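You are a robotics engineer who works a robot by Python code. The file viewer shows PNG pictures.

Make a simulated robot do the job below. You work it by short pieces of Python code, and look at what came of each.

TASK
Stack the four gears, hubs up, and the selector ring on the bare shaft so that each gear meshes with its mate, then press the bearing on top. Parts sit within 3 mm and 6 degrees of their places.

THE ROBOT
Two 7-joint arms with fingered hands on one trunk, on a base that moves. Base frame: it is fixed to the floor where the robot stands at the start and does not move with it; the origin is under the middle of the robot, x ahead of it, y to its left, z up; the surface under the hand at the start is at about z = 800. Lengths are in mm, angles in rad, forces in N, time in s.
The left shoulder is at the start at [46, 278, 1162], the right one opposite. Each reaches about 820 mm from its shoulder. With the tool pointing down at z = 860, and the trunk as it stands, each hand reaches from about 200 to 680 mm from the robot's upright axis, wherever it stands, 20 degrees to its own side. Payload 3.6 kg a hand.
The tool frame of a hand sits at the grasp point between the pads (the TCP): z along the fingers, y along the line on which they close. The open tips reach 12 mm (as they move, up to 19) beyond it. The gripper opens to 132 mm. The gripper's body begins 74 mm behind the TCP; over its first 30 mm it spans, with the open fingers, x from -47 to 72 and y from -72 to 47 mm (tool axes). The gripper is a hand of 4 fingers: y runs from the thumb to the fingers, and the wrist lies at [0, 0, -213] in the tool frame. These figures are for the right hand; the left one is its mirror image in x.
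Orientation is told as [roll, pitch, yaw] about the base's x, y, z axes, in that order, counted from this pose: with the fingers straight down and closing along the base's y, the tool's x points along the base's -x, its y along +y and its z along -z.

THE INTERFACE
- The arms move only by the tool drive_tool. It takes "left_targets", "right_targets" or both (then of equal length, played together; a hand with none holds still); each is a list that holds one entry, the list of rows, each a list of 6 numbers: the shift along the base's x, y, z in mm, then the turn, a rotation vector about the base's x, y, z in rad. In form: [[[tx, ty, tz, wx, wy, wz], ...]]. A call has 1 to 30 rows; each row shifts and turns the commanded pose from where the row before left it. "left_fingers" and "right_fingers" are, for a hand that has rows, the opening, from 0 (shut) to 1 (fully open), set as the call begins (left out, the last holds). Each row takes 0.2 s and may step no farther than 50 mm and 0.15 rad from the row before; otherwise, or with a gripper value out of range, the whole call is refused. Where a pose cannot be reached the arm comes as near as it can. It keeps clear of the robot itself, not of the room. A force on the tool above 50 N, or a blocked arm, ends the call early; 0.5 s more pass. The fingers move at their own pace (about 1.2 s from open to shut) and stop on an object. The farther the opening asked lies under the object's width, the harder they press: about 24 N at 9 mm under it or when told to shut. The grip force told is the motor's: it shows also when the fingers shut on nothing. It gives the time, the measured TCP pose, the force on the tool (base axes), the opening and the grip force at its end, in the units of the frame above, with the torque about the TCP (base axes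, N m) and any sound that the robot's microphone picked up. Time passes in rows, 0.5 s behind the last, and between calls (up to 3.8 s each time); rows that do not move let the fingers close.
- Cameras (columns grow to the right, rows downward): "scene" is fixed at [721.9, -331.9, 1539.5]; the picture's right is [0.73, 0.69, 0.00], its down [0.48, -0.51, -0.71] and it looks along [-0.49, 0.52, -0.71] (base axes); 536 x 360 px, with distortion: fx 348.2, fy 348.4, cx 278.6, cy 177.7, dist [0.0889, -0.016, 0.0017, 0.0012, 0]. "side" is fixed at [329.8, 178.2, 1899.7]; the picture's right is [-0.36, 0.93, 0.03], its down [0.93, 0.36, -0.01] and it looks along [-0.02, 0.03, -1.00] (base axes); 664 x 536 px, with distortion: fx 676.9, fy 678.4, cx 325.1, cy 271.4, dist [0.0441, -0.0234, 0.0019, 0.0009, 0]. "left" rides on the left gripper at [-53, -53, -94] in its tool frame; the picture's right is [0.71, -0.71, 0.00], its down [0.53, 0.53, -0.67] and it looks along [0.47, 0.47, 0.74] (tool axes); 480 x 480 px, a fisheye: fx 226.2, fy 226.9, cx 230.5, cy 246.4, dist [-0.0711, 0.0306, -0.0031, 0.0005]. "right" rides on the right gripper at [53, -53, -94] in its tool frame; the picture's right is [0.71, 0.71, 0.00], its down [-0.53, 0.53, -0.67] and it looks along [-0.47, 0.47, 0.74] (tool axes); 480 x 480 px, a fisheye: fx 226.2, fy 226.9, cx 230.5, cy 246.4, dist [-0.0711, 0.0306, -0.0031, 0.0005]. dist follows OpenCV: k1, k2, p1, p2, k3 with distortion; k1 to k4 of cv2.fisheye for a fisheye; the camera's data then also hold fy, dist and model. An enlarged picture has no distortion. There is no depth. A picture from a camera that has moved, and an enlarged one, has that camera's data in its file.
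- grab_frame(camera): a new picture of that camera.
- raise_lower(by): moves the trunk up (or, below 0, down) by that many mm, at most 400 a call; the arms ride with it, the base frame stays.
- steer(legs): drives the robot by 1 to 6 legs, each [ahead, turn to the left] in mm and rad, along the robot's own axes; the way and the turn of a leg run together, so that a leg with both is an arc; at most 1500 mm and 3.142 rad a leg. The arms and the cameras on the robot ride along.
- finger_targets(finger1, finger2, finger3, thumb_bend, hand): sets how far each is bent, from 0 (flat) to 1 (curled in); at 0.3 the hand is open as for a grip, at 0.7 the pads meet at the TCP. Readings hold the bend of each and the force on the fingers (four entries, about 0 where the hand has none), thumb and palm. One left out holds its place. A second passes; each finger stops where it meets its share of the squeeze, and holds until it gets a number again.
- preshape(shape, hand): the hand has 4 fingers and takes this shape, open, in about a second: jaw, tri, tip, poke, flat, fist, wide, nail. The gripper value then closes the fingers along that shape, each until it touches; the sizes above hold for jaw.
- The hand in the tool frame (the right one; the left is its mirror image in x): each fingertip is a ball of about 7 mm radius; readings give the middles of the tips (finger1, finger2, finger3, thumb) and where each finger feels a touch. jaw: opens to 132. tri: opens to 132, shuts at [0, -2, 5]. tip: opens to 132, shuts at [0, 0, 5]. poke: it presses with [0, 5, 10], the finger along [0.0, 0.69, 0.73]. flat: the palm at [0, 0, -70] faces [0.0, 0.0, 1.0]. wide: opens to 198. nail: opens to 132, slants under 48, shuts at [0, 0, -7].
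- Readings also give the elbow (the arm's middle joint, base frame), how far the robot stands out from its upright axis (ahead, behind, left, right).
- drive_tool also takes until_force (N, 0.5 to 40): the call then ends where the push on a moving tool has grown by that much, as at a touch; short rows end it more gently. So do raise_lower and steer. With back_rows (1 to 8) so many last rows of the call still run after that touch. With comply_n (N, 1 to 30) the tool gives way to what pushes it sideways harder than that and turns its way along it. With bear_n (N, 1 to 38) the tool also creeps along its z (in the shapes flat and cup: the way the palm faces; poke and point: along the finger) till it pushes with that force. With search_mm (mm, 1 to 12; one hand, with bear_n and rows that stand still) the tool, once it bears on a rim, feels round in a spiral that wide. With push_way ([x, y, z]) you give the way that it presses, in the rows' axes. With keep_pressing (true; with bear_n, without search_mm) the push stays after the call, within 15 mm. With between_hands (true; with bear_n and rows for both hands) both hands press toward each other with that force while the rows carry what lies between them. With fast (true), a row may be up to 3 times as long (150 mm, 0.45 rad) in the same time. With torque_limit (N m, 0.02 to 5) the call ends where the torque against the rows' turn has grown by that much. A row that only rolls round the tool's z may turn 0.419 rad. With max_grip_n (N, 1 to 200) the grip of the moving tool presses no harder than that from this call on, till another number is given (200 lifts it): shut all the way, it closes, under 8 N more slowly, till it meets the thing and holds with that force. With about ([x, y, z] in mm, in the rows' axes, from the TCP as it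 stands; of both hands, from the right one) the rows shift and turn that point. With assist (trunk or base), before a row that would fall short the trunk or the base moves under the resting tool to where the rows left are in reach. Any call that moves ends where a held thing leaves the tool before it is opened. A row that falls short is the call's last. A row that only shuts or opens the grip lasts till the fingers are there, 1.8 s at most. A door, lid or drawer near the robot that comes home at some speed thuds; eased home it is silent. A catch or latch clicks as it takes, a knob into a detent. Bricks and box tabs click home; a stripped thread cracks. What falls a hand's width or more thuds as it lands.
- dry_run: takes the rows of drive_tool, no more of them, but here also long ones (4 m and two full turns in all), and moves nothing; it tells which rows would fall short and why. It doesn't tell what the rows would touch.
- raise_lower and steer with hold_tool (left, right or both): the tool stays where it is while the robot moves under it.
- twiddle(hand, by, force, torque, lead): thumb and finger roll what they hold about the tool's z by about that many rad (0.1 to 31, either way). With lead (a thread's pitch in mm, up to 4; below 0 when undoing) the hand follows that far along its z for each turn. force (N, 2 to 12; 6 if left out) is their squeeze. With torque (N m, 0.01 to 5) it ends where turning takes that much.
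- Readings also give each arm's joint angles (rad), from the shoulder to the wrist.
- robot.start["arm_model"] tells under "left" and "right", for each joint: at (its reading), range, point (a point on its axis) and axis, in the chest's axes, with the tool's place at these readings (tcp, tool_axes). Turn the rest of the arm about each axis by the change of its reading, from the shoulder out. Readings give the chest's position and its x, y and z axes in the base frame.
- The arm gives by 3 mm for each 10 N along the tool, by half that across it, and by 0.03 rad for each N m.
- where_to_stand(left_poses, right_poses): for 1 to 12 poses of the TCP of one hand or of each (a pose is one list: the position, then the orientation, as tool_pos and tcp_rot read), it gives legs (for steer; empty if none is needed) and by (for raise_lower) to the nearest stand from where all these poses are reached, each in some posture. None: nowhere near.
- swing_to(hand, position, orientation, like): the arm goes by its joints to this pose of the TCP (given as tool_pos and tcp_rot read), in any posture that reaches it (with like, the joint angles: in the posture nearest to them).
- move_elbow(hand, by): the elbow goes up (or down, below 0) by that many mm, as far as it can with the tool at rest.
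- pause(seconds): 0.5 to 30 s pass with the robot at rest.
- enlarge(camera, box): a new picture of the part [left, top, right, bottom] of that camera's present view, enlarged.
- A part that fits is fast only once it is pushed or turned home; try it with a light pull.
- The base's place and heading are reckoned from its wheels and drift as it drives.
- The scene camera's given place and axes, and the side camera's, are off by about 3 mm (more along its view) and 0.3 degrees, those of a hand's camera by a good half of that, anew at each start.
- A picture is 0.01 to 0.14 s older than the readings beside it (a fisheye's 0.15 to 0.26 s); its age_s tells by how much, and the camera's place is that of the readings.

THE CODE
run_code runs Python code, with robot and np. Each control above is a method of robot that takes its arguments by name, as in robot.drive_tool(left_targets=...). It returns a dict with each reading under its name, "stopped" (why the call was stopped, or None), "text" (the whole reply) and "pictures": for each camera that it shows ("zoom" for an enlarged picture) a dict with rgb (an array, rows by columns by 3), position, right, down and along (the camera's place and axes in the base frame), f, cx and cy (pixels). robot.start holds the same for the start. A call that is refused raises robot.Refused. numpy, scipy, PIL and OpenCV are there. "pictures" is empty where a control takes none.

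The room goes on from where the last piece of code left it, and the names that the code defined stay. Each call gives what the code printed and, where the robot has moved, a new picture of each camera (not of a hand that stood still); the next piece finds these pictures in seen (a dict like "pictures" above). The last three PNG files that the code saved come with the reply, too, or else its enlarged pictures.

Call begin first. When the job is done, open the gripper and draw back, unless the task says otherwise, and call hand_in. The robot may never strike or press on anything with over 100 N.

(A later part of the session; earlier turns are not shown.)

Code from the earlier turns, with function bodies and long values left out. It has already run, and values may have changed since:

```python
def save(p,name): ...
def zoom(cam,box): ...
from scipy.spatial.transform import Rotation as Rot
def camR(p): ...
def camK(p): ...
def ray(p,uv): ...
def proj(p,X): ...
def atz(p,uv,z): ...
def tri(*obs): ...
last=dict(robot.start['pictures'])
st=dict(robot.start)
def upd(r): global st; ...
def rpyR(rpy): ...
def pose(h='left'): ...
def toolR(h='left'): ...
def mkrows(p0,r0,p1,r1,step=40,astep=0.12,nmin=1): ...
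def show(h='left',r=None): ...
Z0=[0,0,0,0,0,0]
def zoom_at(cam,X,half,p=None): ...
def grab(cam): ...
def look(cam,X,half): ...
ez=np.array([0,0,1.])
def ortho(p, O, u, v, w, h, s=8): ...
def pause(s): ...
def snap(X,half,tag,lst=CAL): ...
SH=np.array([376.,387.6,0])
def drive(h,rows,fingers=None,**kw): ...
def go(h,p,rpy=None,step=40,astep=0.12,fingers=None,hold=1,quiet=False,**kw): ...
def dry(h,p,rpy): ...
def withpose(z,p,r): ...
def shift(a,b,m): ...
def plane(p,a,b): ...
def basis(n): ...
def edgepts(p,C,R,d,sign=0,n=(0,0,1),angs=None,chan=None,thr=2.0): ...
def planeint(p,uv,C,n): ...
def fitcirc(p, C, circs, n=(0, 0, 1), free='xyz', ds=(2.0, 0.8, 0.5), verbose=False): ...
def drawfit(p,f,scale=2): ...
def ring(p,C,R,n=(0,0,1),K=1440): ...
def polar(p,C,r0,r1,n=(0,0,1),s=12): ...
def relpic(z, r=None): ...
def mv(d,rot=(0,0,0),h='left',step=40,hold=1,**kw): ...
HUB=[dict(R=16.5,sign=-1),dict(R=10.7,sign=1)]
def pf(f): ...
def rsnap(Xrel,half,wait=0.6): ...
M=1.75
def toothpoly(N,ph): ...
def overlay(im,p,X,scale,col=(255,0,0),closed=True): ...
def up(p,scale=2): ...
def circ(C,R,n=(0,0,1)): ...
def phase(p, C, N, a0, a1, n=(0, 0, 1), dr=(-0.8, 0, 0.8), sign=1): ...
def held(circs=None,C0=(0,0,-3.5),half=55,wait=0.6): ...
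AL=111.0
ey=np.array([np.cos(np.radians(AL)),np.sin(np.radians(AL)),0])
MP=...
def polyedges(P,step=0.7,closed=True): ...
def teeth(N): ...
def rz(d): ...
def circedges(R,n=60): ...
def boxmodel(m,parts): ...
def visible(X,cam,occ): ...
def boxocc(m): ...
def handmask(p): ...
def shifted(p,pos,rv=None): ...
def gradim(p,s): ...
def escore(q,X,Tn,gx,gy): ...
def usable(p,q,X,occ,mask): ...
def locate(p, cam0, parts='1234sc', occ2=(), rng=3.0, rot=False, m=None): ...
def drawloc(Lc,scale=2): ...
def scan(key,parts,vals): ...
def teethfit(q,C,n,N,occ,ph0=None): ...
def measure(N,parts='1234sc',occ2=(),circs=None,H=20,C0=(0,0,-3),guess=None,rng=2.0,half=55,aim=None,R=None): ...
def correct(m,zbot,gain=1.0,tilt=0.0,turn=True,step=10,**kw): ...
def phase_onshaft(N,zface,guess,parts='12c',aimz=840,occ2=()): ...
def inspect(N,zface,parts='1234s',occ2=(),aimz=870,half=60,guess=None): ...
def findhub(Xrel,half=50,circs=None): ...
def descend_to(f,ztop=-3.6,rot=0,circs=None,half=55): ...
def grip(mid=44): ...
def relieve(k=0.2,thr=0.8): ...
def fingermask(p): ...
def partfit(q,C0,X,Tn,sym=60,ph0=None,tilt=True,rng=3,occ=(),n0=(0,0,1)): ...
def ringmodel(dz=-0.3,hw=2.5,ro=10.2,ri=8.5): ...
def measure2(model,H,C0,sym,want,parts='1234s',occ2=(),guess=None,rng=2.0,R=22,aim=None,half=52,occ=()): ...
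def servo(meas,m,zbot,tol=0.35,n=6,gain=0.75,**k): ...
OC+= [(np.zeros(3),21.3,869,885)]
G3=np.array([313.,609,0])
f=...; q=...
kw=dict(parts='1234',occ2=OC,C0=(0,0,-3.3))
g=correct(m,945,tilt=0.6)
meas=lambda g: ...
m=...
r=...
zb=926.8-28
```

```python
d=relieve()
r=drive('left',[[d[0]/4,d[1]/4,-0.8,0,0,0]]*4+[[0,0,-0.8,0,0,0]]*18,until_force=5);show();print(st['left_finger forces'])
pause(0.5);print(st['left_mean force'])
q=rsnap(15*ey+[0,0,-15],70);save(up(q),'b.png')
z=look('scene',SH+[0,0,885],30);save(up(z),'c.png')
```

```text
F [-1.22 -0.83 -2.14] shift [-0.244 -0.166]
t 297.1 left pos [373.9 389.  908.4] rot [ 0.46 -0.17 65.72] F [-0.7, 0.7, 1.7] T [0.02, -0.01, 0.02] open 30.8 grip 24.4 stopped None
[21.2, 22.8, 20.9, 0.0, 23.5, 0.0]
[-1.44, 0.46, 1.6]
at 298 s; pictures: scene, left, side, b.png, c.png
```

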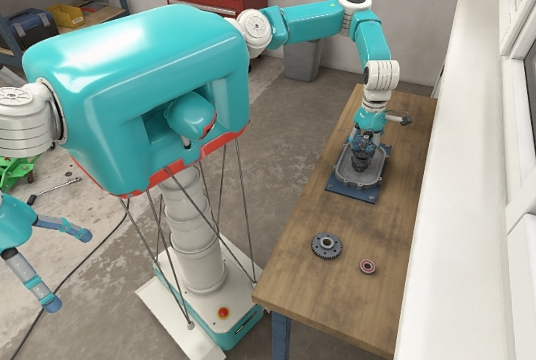

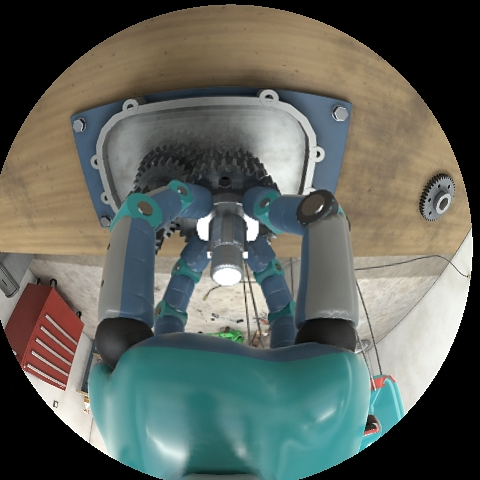

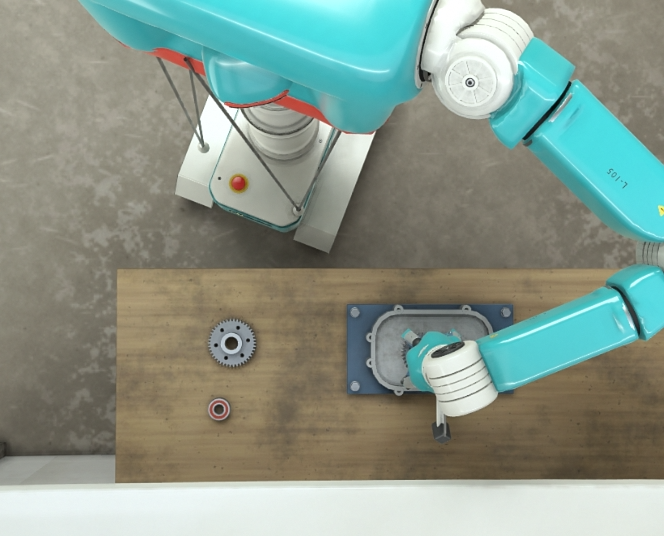

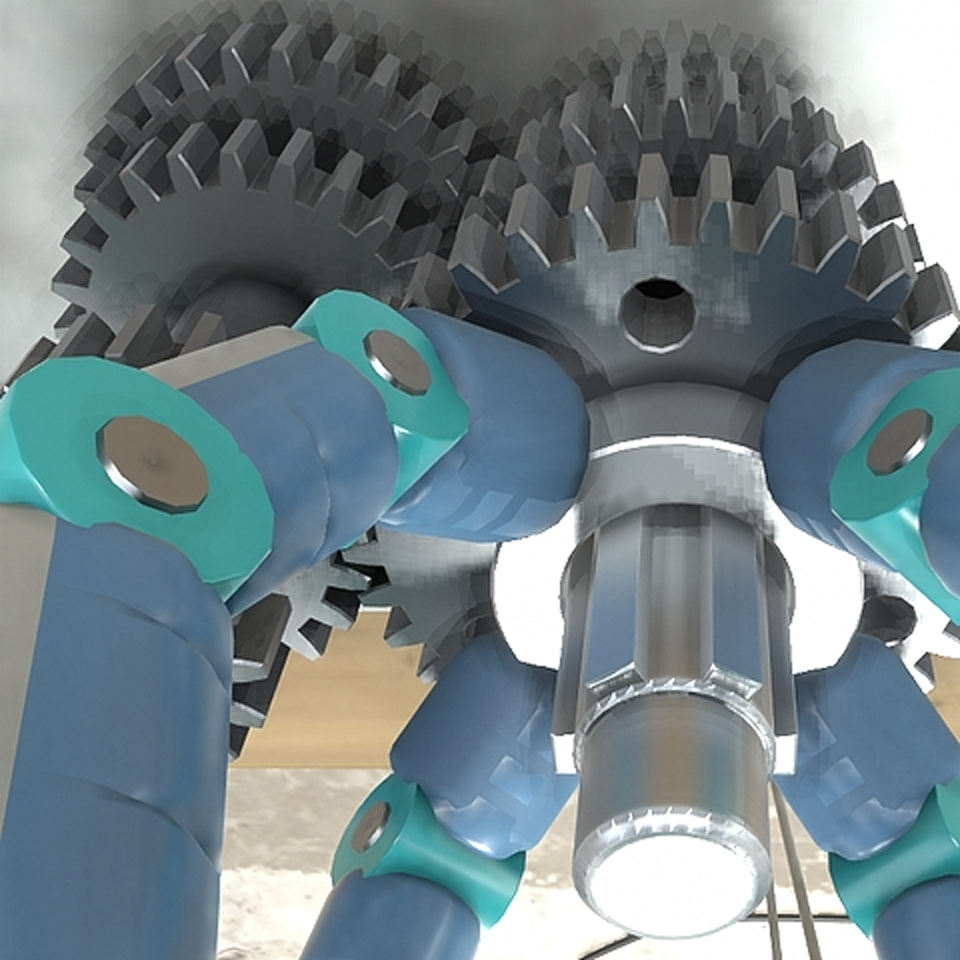

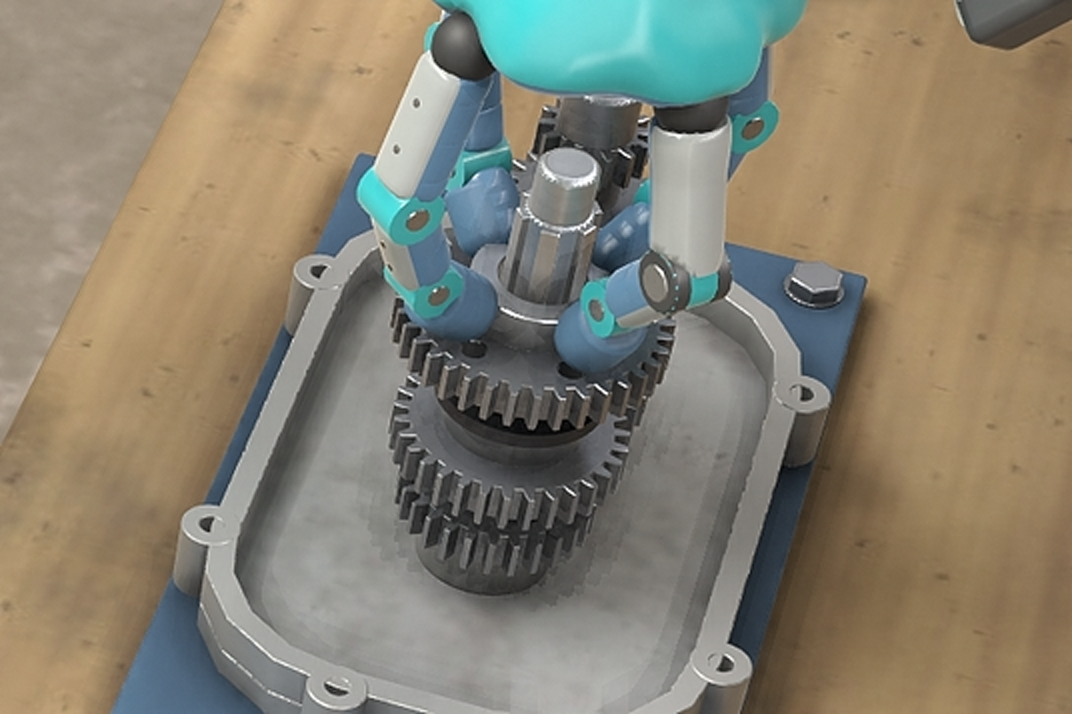

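```python
mv([-0.2,0,0.7])
drive('left',[Z0]*4,fingers=42/132);print(st['left_finger forces'])
mv([0,0,80],step=5,until_force=5)
drive('left',[Z0]*4,fingers=100/132)
Lc=inspect(36,895,occ2=OC,aimz=895)
OC+=[(np.zeros(3),33.6,885,895),(np.zeros(3),17.3,895,905)]
G4=np.array([468.,109,0])
go('left',SH+[0,0,1000],(0,0,66))
go('left',G4+[0,0,1000],(0,0,66),fingers=70/132)
go('left',G4+[0,0,852],(0,0,66),step=25)
q,f=findhub([0,0,-32],62)
ph,a,b=teethfit(q,f['C']-[0,0,10],ez,42,[(f['C'],17.3,f['C'][2]-9,f['C'][2])]);print(ph,a,b,(AL+180/42)%(360/42))
im=drawfit(q,f,2);save(overlay(im,q,f['C']-[0,0,10]+toothpoly(42,ph),2,(0,255,0)),'b.png')
```

```text
t 299.1 left pos [373.8 388.8 908.4] rot [ 0.29 -0.17 65.78] F [0.4, 2.0, 2.3] T [-0.01, 0.02, 0.0] open 30.8 grip 24.2 stopped None
[0.7, 0.1, 0.9, 0.1, 0.0, 0.0]
t 305.4 left pos [375.3 388.6 988.1] rot [ 0.29 -0.06 65.83] F [0.2, 0.1, -0.6] T [0.02, 0.02, -0.02] open 42.7 grip 0.1 stopped None
face z 895.0 (want 895 ) phase off 1.00 score 0.42/0.21 loc 0.326 [-0.246  0.023  0.51 ] tcp [ -0.513   1.825 987.77 ]
t 308.3 left pos [ 376.   386.4 1000.8] rot [ 0.4  -0.06 66.29] F [1.1, 0.1, -0.1] T [0.04, -0.03, 0.02] open 98.6 grip 0.1 stopped None
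t 310.6 left pos [468.8 107.2 999.2] rot [ 0.23  0.11 66.35] F [-0.1, 0.8, -0.4] T [0.02, 0.0, -0.01] open 69.4 grip 0.1 stopped None
t 312.2 left pos [470.3 110.7 851.8] rot [ 0.23  0.11 66.23] F [-0.4, 0.3, -0.8] T [0.01, -0.03, -0.02] open 69.4 grip 0.0 stopped None
hub rel [  0.61  -1.91 -32.59] inl 0.92 170 abs [470.7 108.8 819.7]
7.800000000000001 0.4220505463277826 0.1655970645109272 3.8571428571428665
at 313 s; pictures: scene, left, side, a.png, b.png
```

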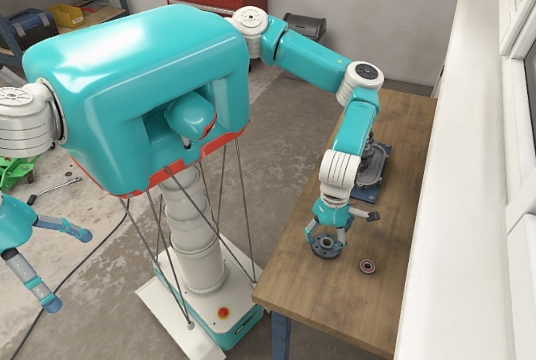

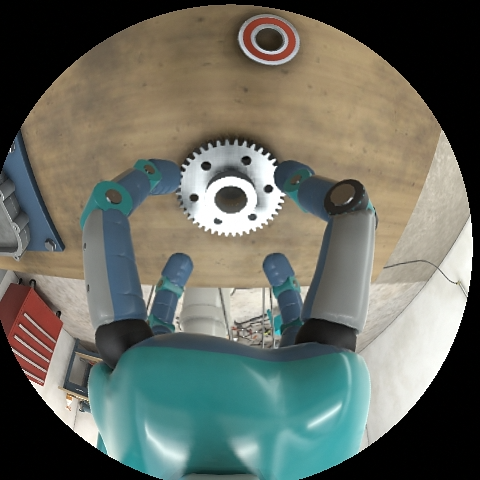

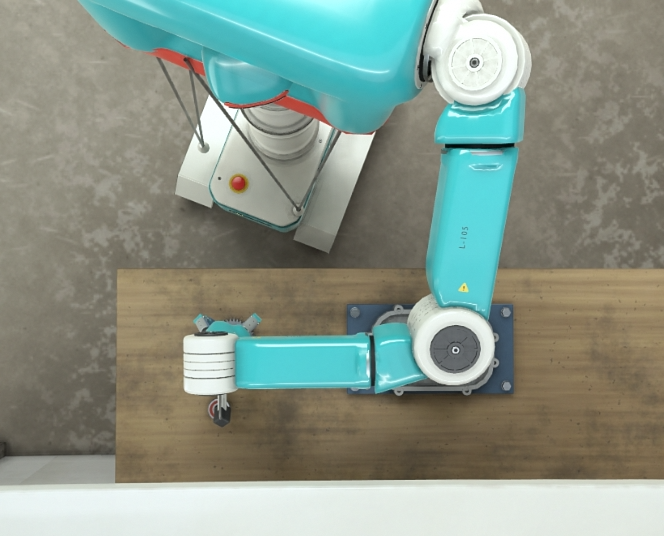

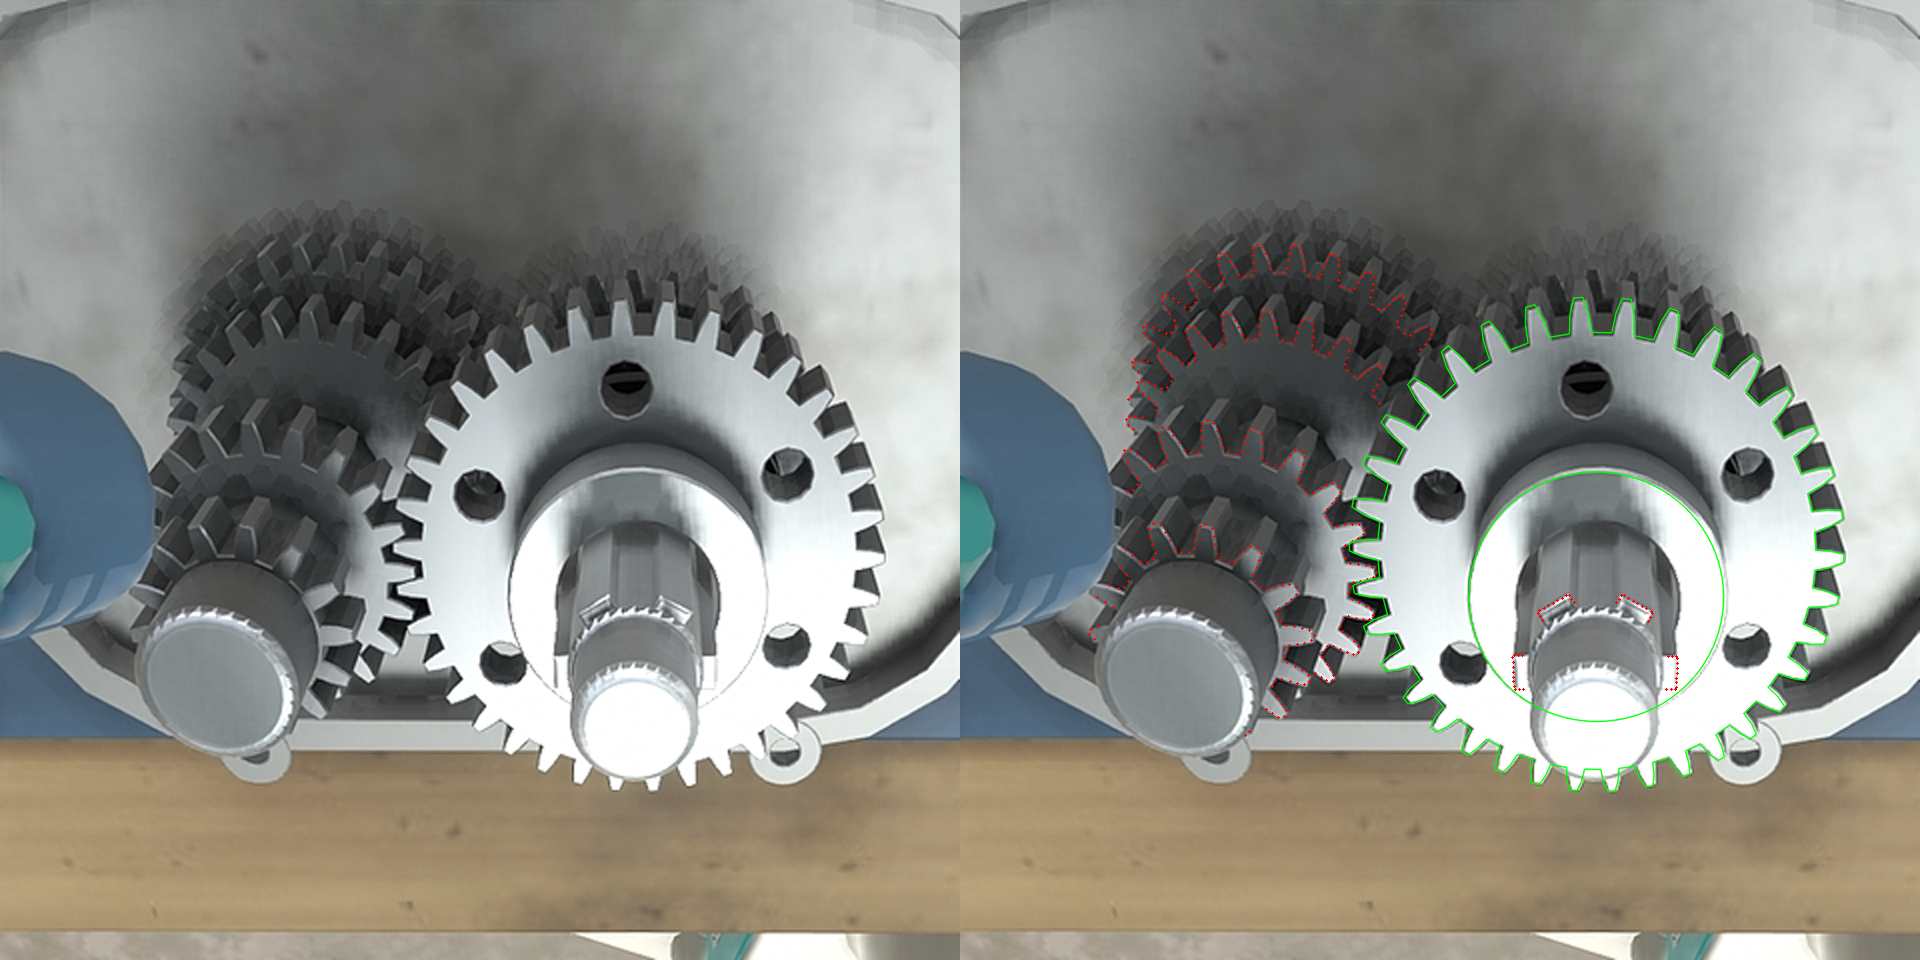

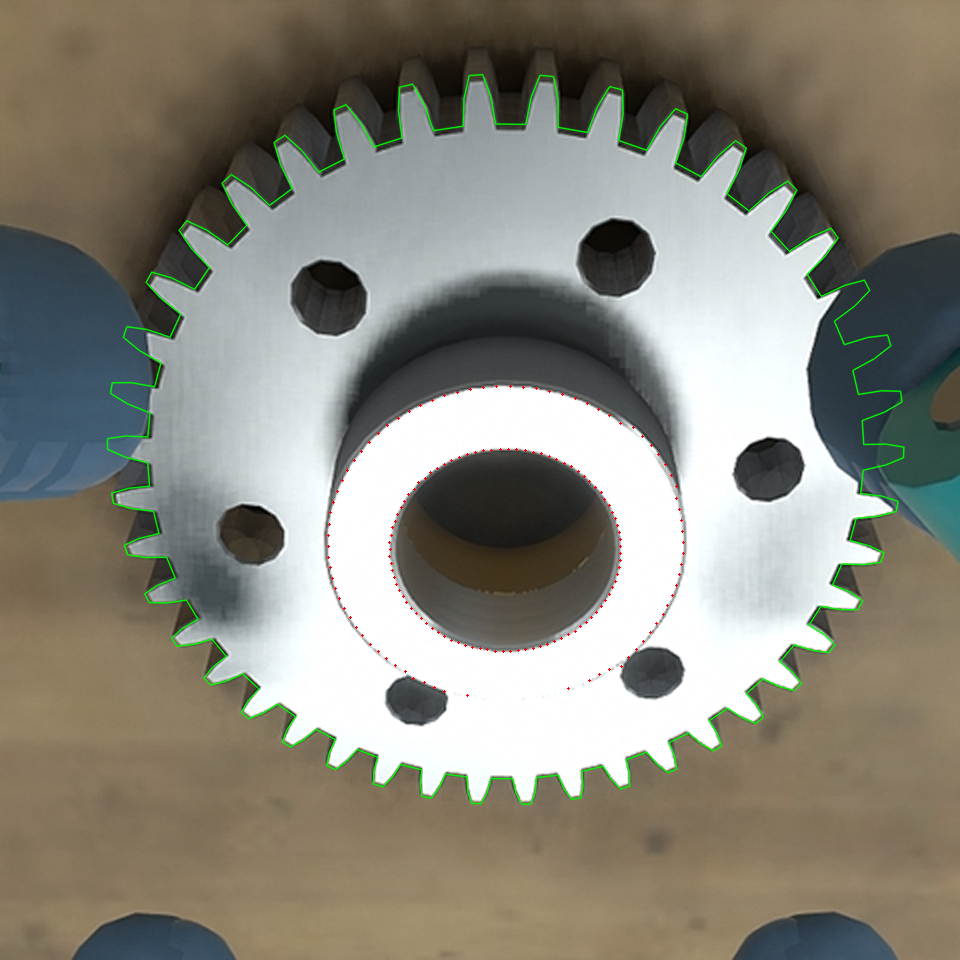

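```python
q,f=descend_to(f,rot=0.0,ztop=-3.8,half=66)
save(drawfit(q,f,2),'a.png')
if np.linalg.norm(f['C'][:2])<2 and abs(f['C'][2]+3.8)<1.2 and f['inl']>0.6:
    grip()
    mv([0,0,24],step=8)
    q,f,f2=held(half=70);print(st['left_mean force'],st['left_finger forces'])
    save(drawfit(q,f2,2),'a.png')
```

```text
t 314.4 left pos [468.8 107.  827.2] rot [ 0.23  0.11 66.23] F [-0.7, 0.3, 0.2] T [0.01, 0.01, 0.02] open 69.4 grip 0.0 stopped None
hub rel [ 0.6   1.55 -8.13] inl 0.94 174 abs [469.6 108.6 819.5]
t 315.9 left pos [470.8 109.  824.6] rot [ 0.23  0.11 66.23] F [1.0, 0.0, -0.6] T [0.02, 0.01, 0.0] open 69.4 grip 0.0 stopped None
hub rel [-0.32  0.43 -4.32] inl 0.97 180 abs [470.3 109.2 820.3]
[0.0, 0.1, 0.0, 0.0, 0.1, 0.1] [-0.07, -0.18, -0.03]
t 319.9 left pos [470.7 109.  824.1] rot [ 0.23  0.11 66.35] F [-0.4, -0.7, -0.1] T [0.0, 0.0, -0.02] open 27.4 grip 16.9 stopped None
[15.2, 14.9, 14.2, 0.0, 16.5, 0.0] [[-18.0, -0.3, 5.4], [0.2, 16.4, 4.5], [14.8, 0.5, 4.5], [-0.4, -16.4, 5.5]] [0.41, 0.48, 0.02]
t 321.1 left pos [472.9 108.9 846.9] rot [ 0.23  0.11 66.23] F [-0.1, -0.2, -2.1] T [0.01, -0.02, 0.05] open 27.6 grip 24.1 stopped None
held C [-0.437  0.661 -3.133] inl 0.84 | free n: C [-0.619  0.594 -3.387] n [ 0.008 -0.001  1.   ] | in tool [-0.302  0.799  3.388] tool z [-0.003 -0.001 -1.   ]
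[-0.36, 0.23, -3.37] [21.3, 20.9, 21.0, 0.0, 22.0, 0.0]
at 322 s; pictures: scene, left, side, a.png
```

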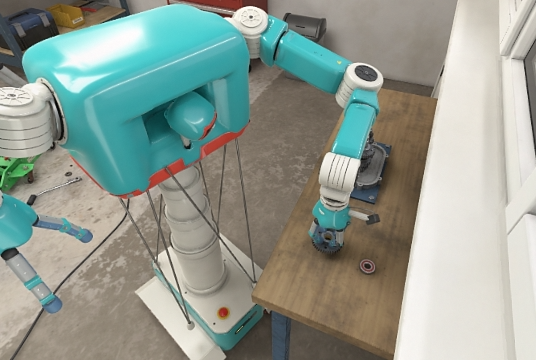

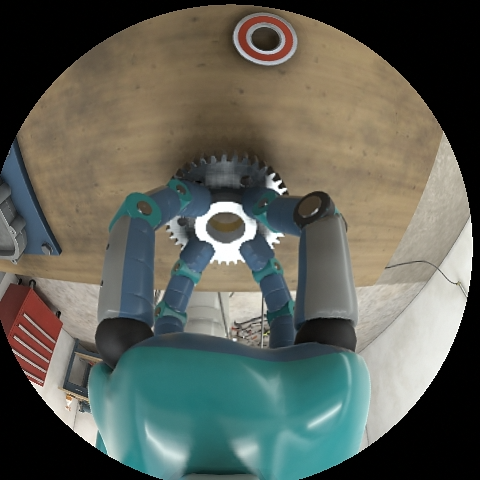

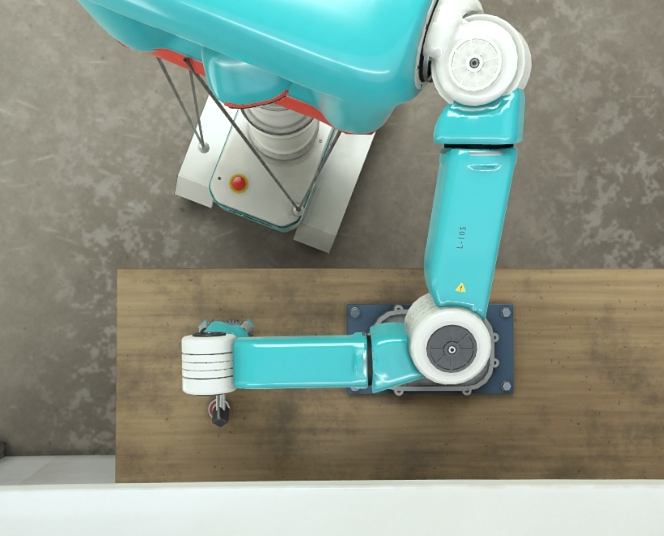

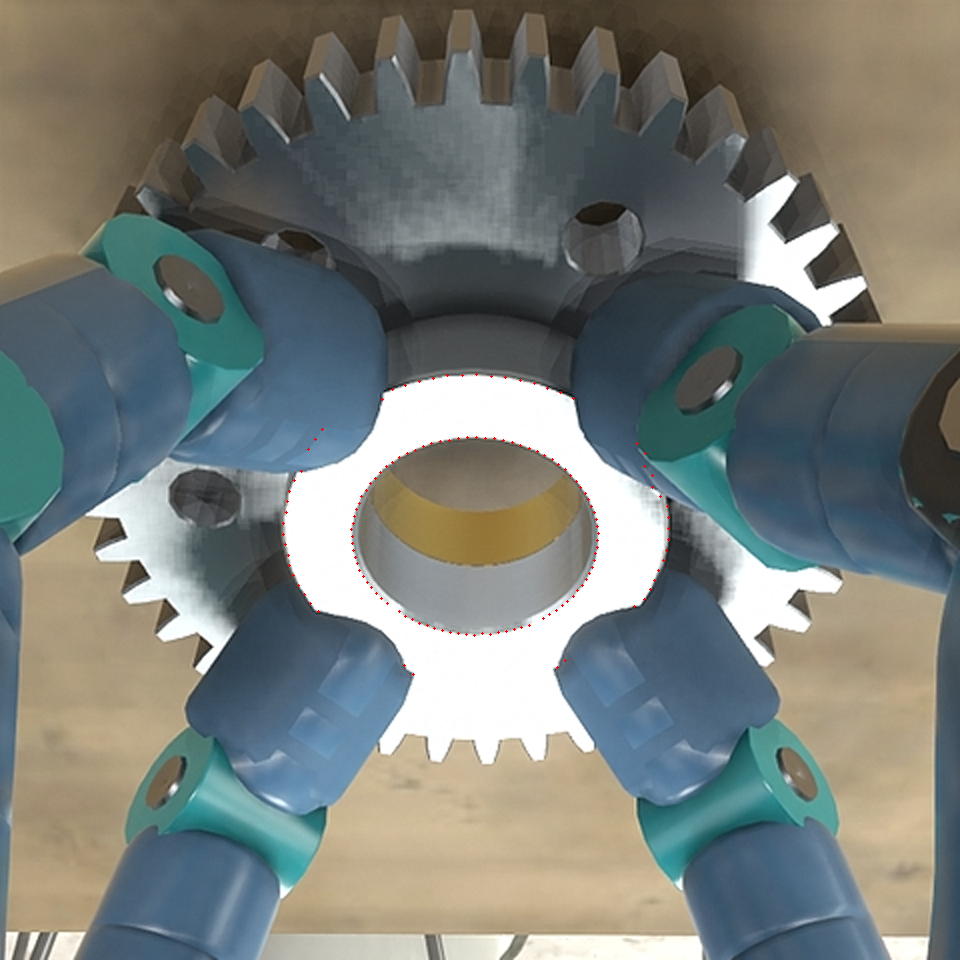

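```python
go('left',G4+[0,0,1005],None,step=30)
go('left',SH+[0,0,1005],(0,0,66),step=30)
kw=dict(parts='1234',occ2=OC,C0=(0,0,-3.3))
m=measure(42,rng=2.8,**kw)
g=correct(m,945,tilt=0.5)
meas=lambda g:measure(42,guess=g,**kw)
m=meas(g)
if m['Lc']['score']>0.25 and np.linalg.norm(m['bot'][:2])<2.5:
    m=servo(meas,m,932,until_force=4,tol=0.45,n=4)
```

```text
t 323.3 left pos [ 471.1  108.9 1005.9] rot [ 0.11  0.11 66.23] F [0.9, -0.1, -2.7] T [0.03, -0.01, 0.02] open 27.6 grip 23.9 stopped None
t 326.0 left pos [ 375.9  387.9 1006.3] rot [ 0.23  0.23 66.23] F [0.3, 0.2, -3.1] T [-0.01, -0.02, 0.01] open 27.6 grip 23.7 stopped None
top [ -1.4    1.29 999.59] bot [ -0.49   1.44 979.62] tilt(deg) [-2.62 -0.44] inhand [-0.22  0.66 -3.51] inl 0.59 | loc score 0.281 n=353 rv [-0.02 -0.1  -0.71] | turn needed -0.73 (0.22/0.15)
t 328.1 left pos [377.4 386.2 969.9] rot [ 1.2   0.97 65.78] F [0.6, 0.8, -2.2] T [0.01, -0.03, -0.03] open 27.6 grip 24.4 stopped None
top [ -0.28  -0.91 964.78] bot [  0.3   -1.03 944.79] tilt(deg) [-1.65  0.33] inhand [-0.36  0.6  -3.64] inl 0.58 | loc score 0.291 n=334 rv [ 0.05 -0.26 -0.58] | turn needed -0.46 (0.19/0.14)
top [  1.57   1.61 952.64] bot [  2.1    1.5  932.65] tilt(deg) [-1.52  0.3 ] inhand [-0.13  0.66 -3.42] inl 0.53 | loc score 0.292 n=327 rv [-0.03 -0.36 -0.48] | turn needed -0.57 (0.19/0.15)
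   F [0.26, -0.23, -2.77] None
top [  1.02  -0.11 953.57] bot [  1.62  -0.06 933.58] tilt(deg) [-1.72 -0.14] inhand [ 0.22  0.72 -2.97] inl 0.53 | loc score 0.295 n=319 rv [-0.06 -0.26 -0.46] | turn needed 0.82 (0.19/0.14)
   F [-0.13, 0.03, -3.36] None
top [ -0.62  -0.06 950.65] bot [ -0.26  -0.29 930.66] tilt(deg) [-1.02  0.65] inhand [-0.46  0.54 -3.79] inl 0.58 | loc score 0.292 n=326 rv [ 0.02 -0.31 -0.51] | turn needed -0.23 (0.19/0.15)
   F [-0.2, -0.1, -3.04] None
top [ -0.9    0.28 951.56] bot [ -0.75   0.56 931.56] tilt(deg) [-0.42 -0.79] inhand [-0.73  0.52 -4.11] inl 0.60 | loc score 0.293 n=327 rv [-0.14 -0.26 -0.44] | turn needed 1.00 (0.21/0.14)
   F [-0.11, -0.06, -3.34] None
at 335 s; pictures: scene, left, side, a.png
```

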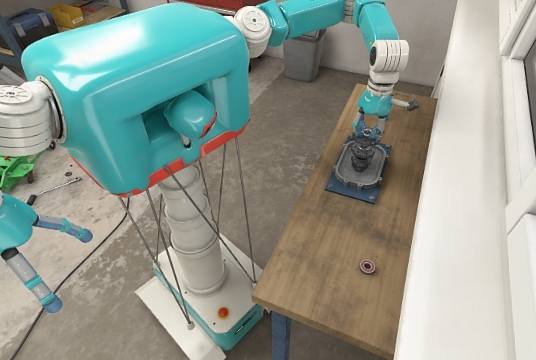

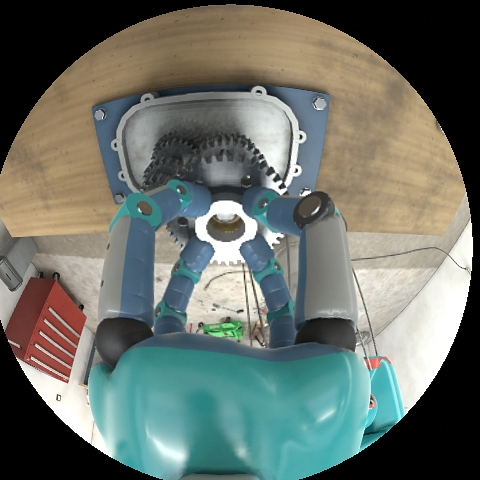

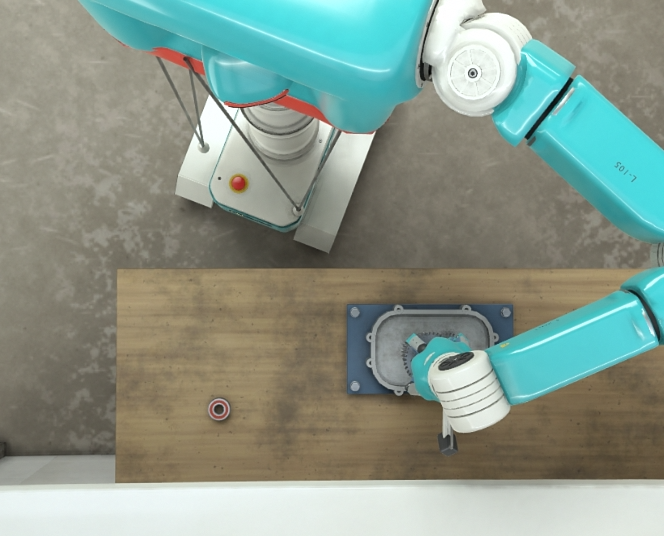

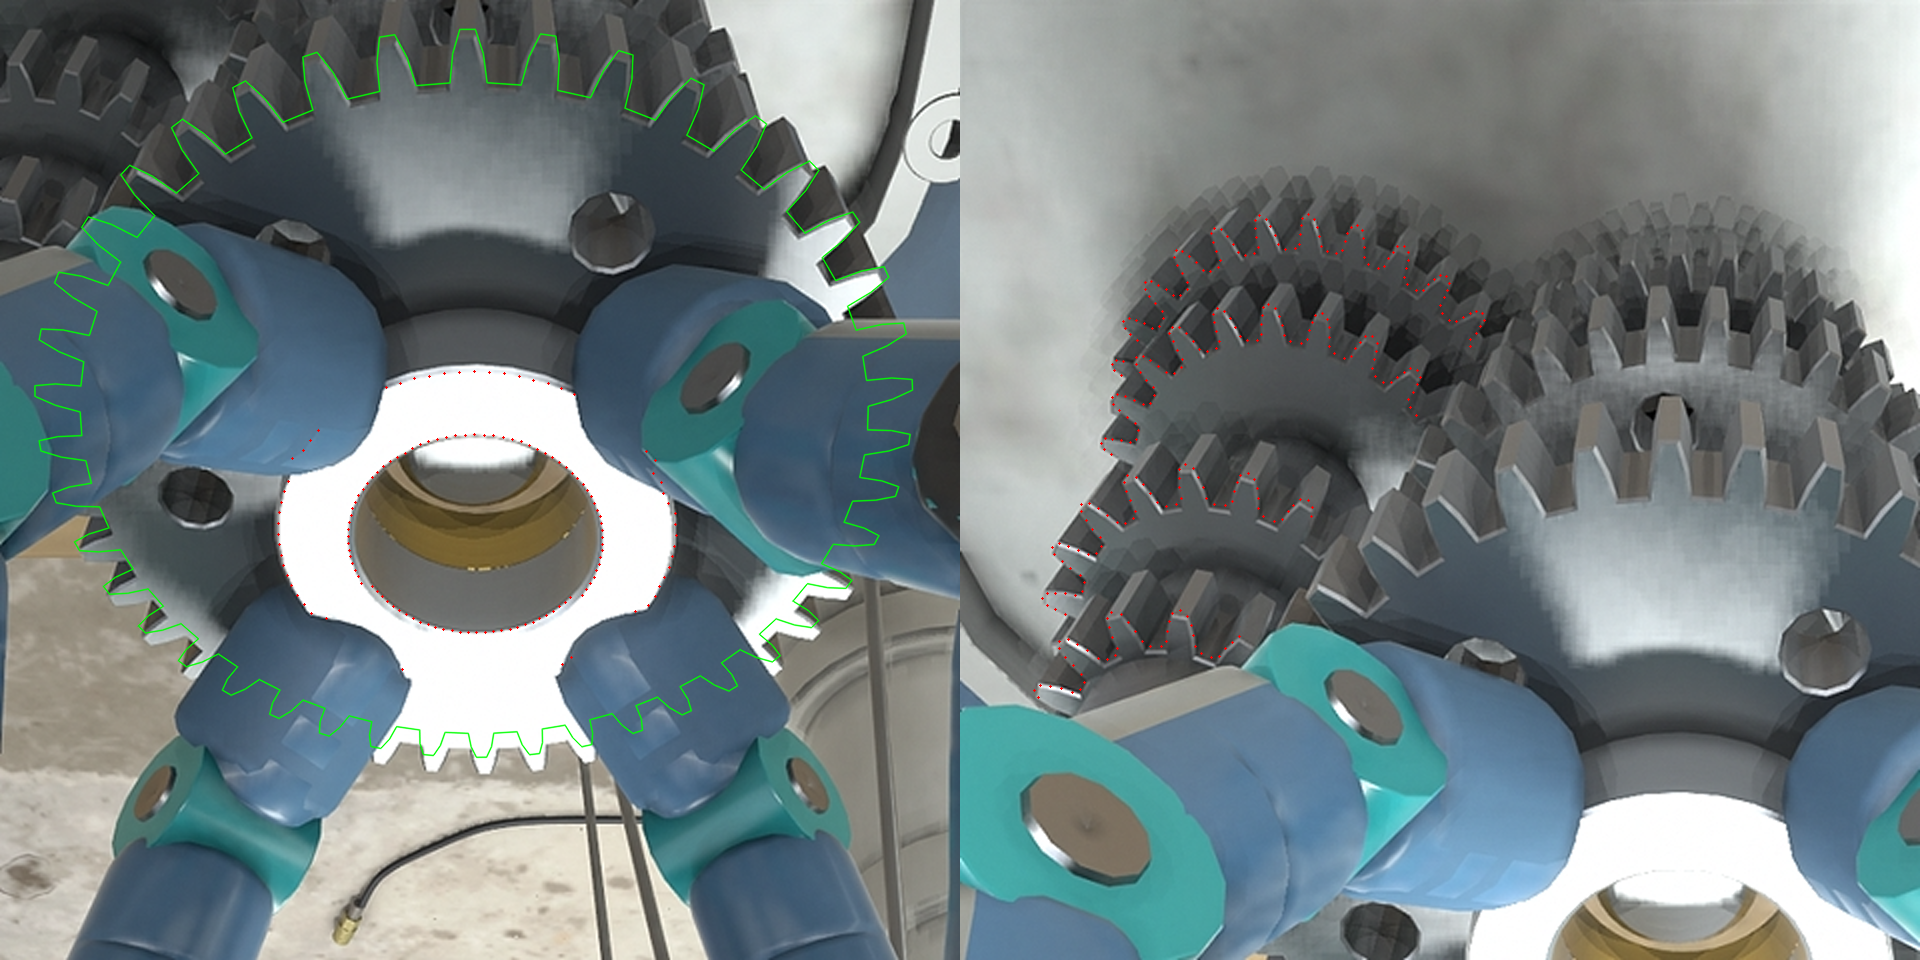

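```python
# layshaft phase in the last inspection picture
Li=Lc
for lph in(-1.5,-1,-0.5,0,0.5,1,1.5):
    mm=dict(MP);mm['lph']=lph
    L2=locate(Li['q'],Li['cam'],parts='1234s',occ2=OC,rng=0,rot=True,m=mm);print(lph,round(L2['score'],4),L2['cam'],np.degrees(L2['rv']))
def gearmodel(N):
    x,t=teeth(N);a,ta=circedges(10.7,60);b,tb=circedges(16.5,60)
    return np.vstack([x-[0,0,10],a,b]),np.vstack([t,ta,tb])
q=m['q'];C0=np.array([-0.5,0.6,-3.3])
GM=gearmodel(42)
f=partfit(q,C0,*GM,sym=360/42,rng=1.2,ph0=3.8,occ=[(C0,17.3,-12,-3.6)]);print(f['C'],np.degrees(f['n'][:2]),f['ph'],f['score'],q['Rt'][:,2])
save(np.hstack([drawfit(q,f,2),drawloc(Li,2)]),'a.png')
```

```text
-1.5 0.3133 [  69.053   23.473 1079.727] [-0.065  0.247 -1.51 ]
-1 0.3125 [  68.31    24.574 1079.993] [-0.024 -0.074 -0.674]
-0.5 0.3221 [  69.155   25.562 1079.922] [-0.108  0.112 -0.188]
0 0.3256 [  68.791   25.531 1079.981] [ 0.006 -0.005 -0.001]
0.5 0.3218 [  68.195   25.068 1080.081] [ 0.259 -0.203  0.187]
1 0.3144 [  68.146   26.064 1079.727] [ 0.249 -0.234  0.851]
1.5 0.3166 [  69.384   28.09  1079.879] [-0.046  0.027  1.585]
[-1.213  0.367 -4.046] [1.642 0.291] 3.7807001852317867 0.3280521753723956 [-0.024 -0.005 -1.   ]
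at 335 s; pictures: a.png
```

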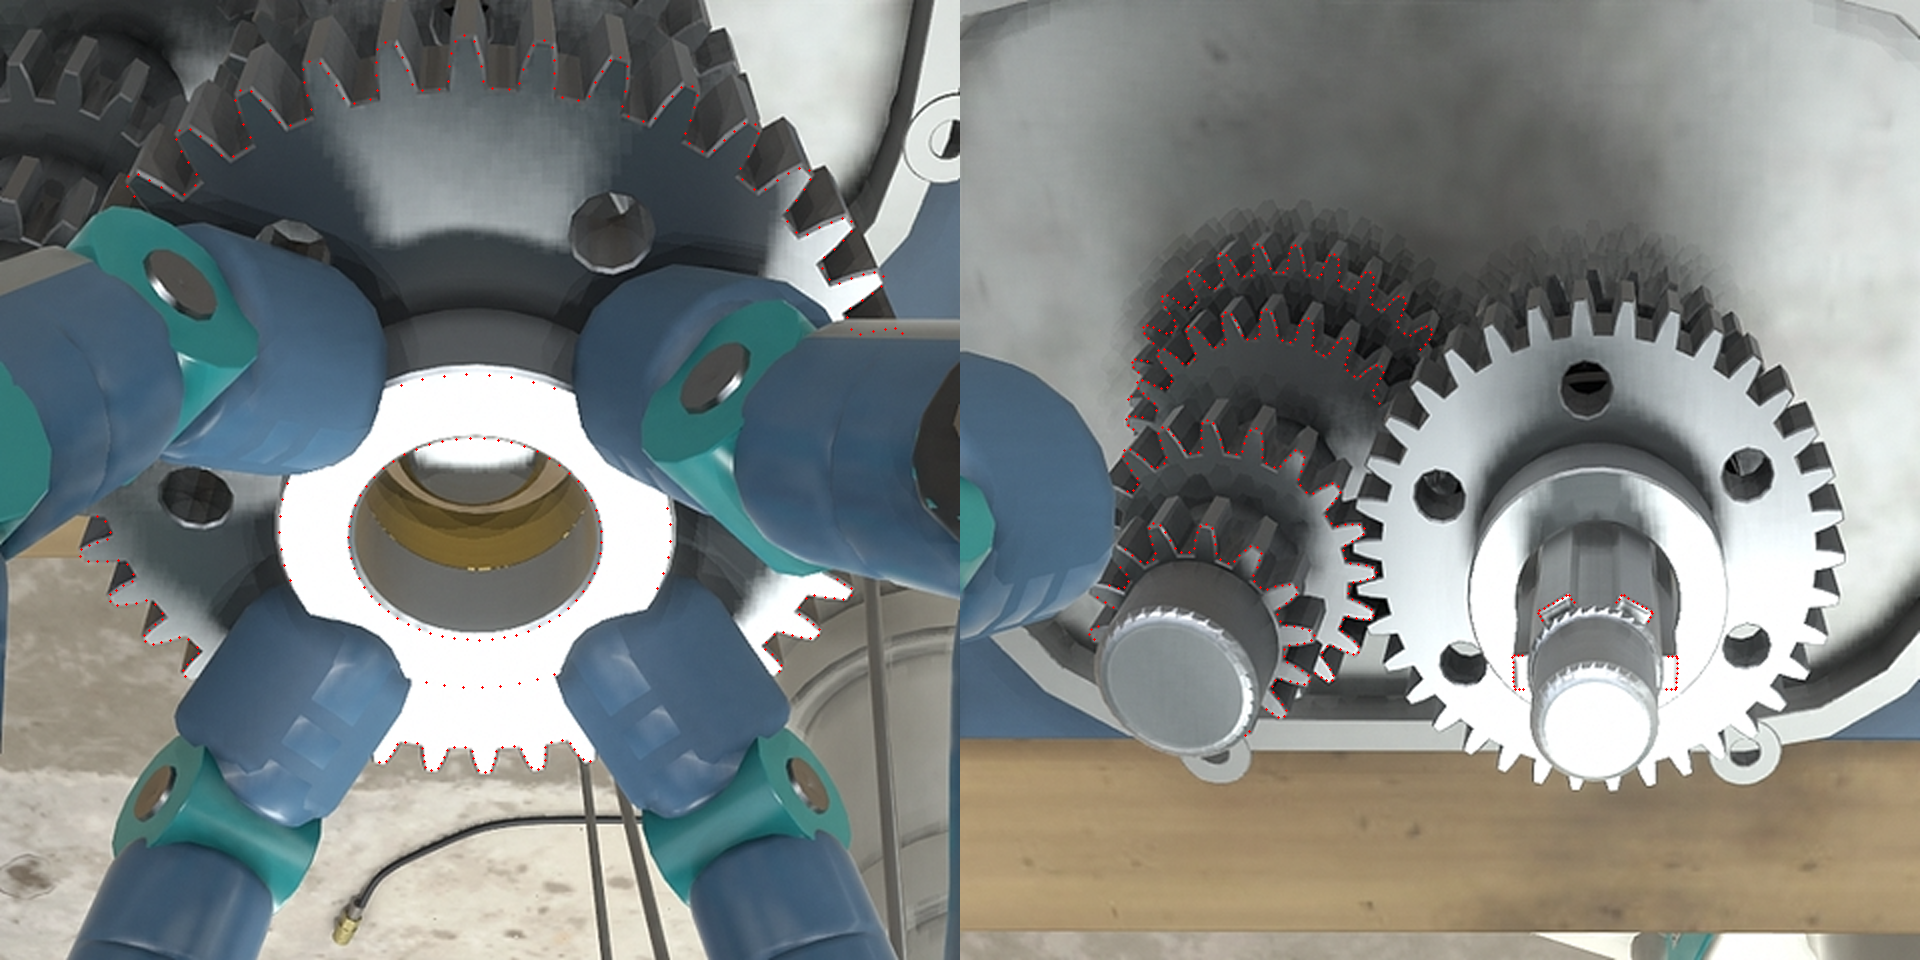

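```python
_boxmodel=boxmodel
SEATED={}
def boxmodel(m,parts):
    X,Tn,tag=_boxmodel(m,''.join(k for k in parts if k not in SEATED))
    for k in parts:
        if k in SEATED:
            N,C,ph=SEATED[k];x,t=teeth(N);Rm=rz(ph)
            X=np.vstack([X,x@Rm.T+C]);Tn=np.vstack([Tn,t@Rm.T]);tag=np.r_[tag,[k]*len(x)]
    return X,Tn,tag
x,t=teeth(36)
f3=partfit(Li['q'],[0,0,895],x,t,sym=10,rng=0.4,ph0=5,tilt=False,occ=boxocc(MP)+[(np.zeros(3),17.3,896,905)]);print(f3['C'],f3['ph'],f3['score'])
SEATED['g']=(36,f3['C'],f3['ph'])
RV0=np.radians([-0.12,0.03,0.5])
INH=np.array([-0.3,0.7,3.2])
def measure3(N,guess,inh,parts,occ2,rng=2.0,aimz=885,half=70):
    q=rsnap([0,0,-8],half);Rt=q['Rt'];C0=Rt@inh
    x,t=teeth(N)
    f=partfit(q,C0+10*Rt[:,2],x,t,sym=360/N,rng=0.4,ph0=3.8,occ=[(C0,17.3,C0[2]-8.5,C0[2])],n0=-Rt[:,2])
    # bore and hub edges with the tilt from the teeth
    fh=fitcirc(q,C0,HUB,n=f['n'],free='xy',ds=(0.8,0.5))
    tcp=np.array(guess,float)
    q2=relpic(zoom_at('left',np.r_[20*ey[:2],aimz]-tcp,60,p=relpic(last['left'])))
    Cb=tcp+fh['C'];d0=Rot.from_rotvec(RV0)
    q2r=shifted(q2,q2['position'],RV0)
    o=list(occ2)+[(Cb,N*M/2+3,Cb[2]-20,Cb[2]-10)]
    L0=locate(q2r,tcp+d0.apply(q2['position']),parts=parts,occ2=o,rng=rng,rot=False)
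    Lc=locate(q2r,L0['cam'],parts=parts,occ2=o,rng=0,rot=True)
    dr=Rot.from_rotvec(Lc['rv'])*d0
    top=Lc['cam']+dr.apply(fh['C']-q['position']);n=dr.apply(f['n']);bot=top-20*n
    top0=L0['cam']+d0.apply(fh['C']-q['position'])
    P=360/N;dph=((AL+P/2-f['ph']-np.degrees(dr.as_rotvec()[2]))+P/2)%P-P/2
    print('top',top.round(2),'(fixed rot',top0.round(2),') bot',bot.round(2),'tilt',np.degrees(n[:2]).round(2),'inhand',fh['C'].round(2),'teeth',f['C'].round(2),'loc %.3f'%Lc['score'],np.degrees(dr.as_rotvec()).round(2),'turn %.2f'%dph)
    f['pts']+=fh['pts'];save(np.hstack([drawfit(q,f,2),drawloc(Lc,2)]),'a.png')
    return dict(top=top,bot=bot,n=n,tcp=Lc['cam']+dr.apply(-q['position']),Lc=Lc,q=q,f=f,dph=dph)
mv([0,0,2],rot=(0.25,-1.4,0),step=1,until_force=4)
meas=lambda g:measure3(42,g,INH,'1234g',OC)
m=meas(m['tcp']+[0.5,0,2])
```

```text
[ -0.495  -0.472 893.494] 5.113434069262075 0.510135353625897
t 336.6 left pos [376.3 387.5 959.1] rot [ 0.46  0.   65.83] F [0.0, 0.4, -3.6] T [0.01, 0.01, -0.01] open 27.7 grip 23.7 stopped None
top [  1.3    0.29 955.52] (fixed rot [  1.6    0.32 955.82] ) bot [  0.89   0.24 935.53] tilt [1.19 0.15] inhand [-0.36  0.53 -3.2 ] teeth [ -1.24   0.4  -14.08] loc 0.282 [-0.09  0.17  0.17] turn -0.65
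at 337 s; pictures: scene, side, a.png
```

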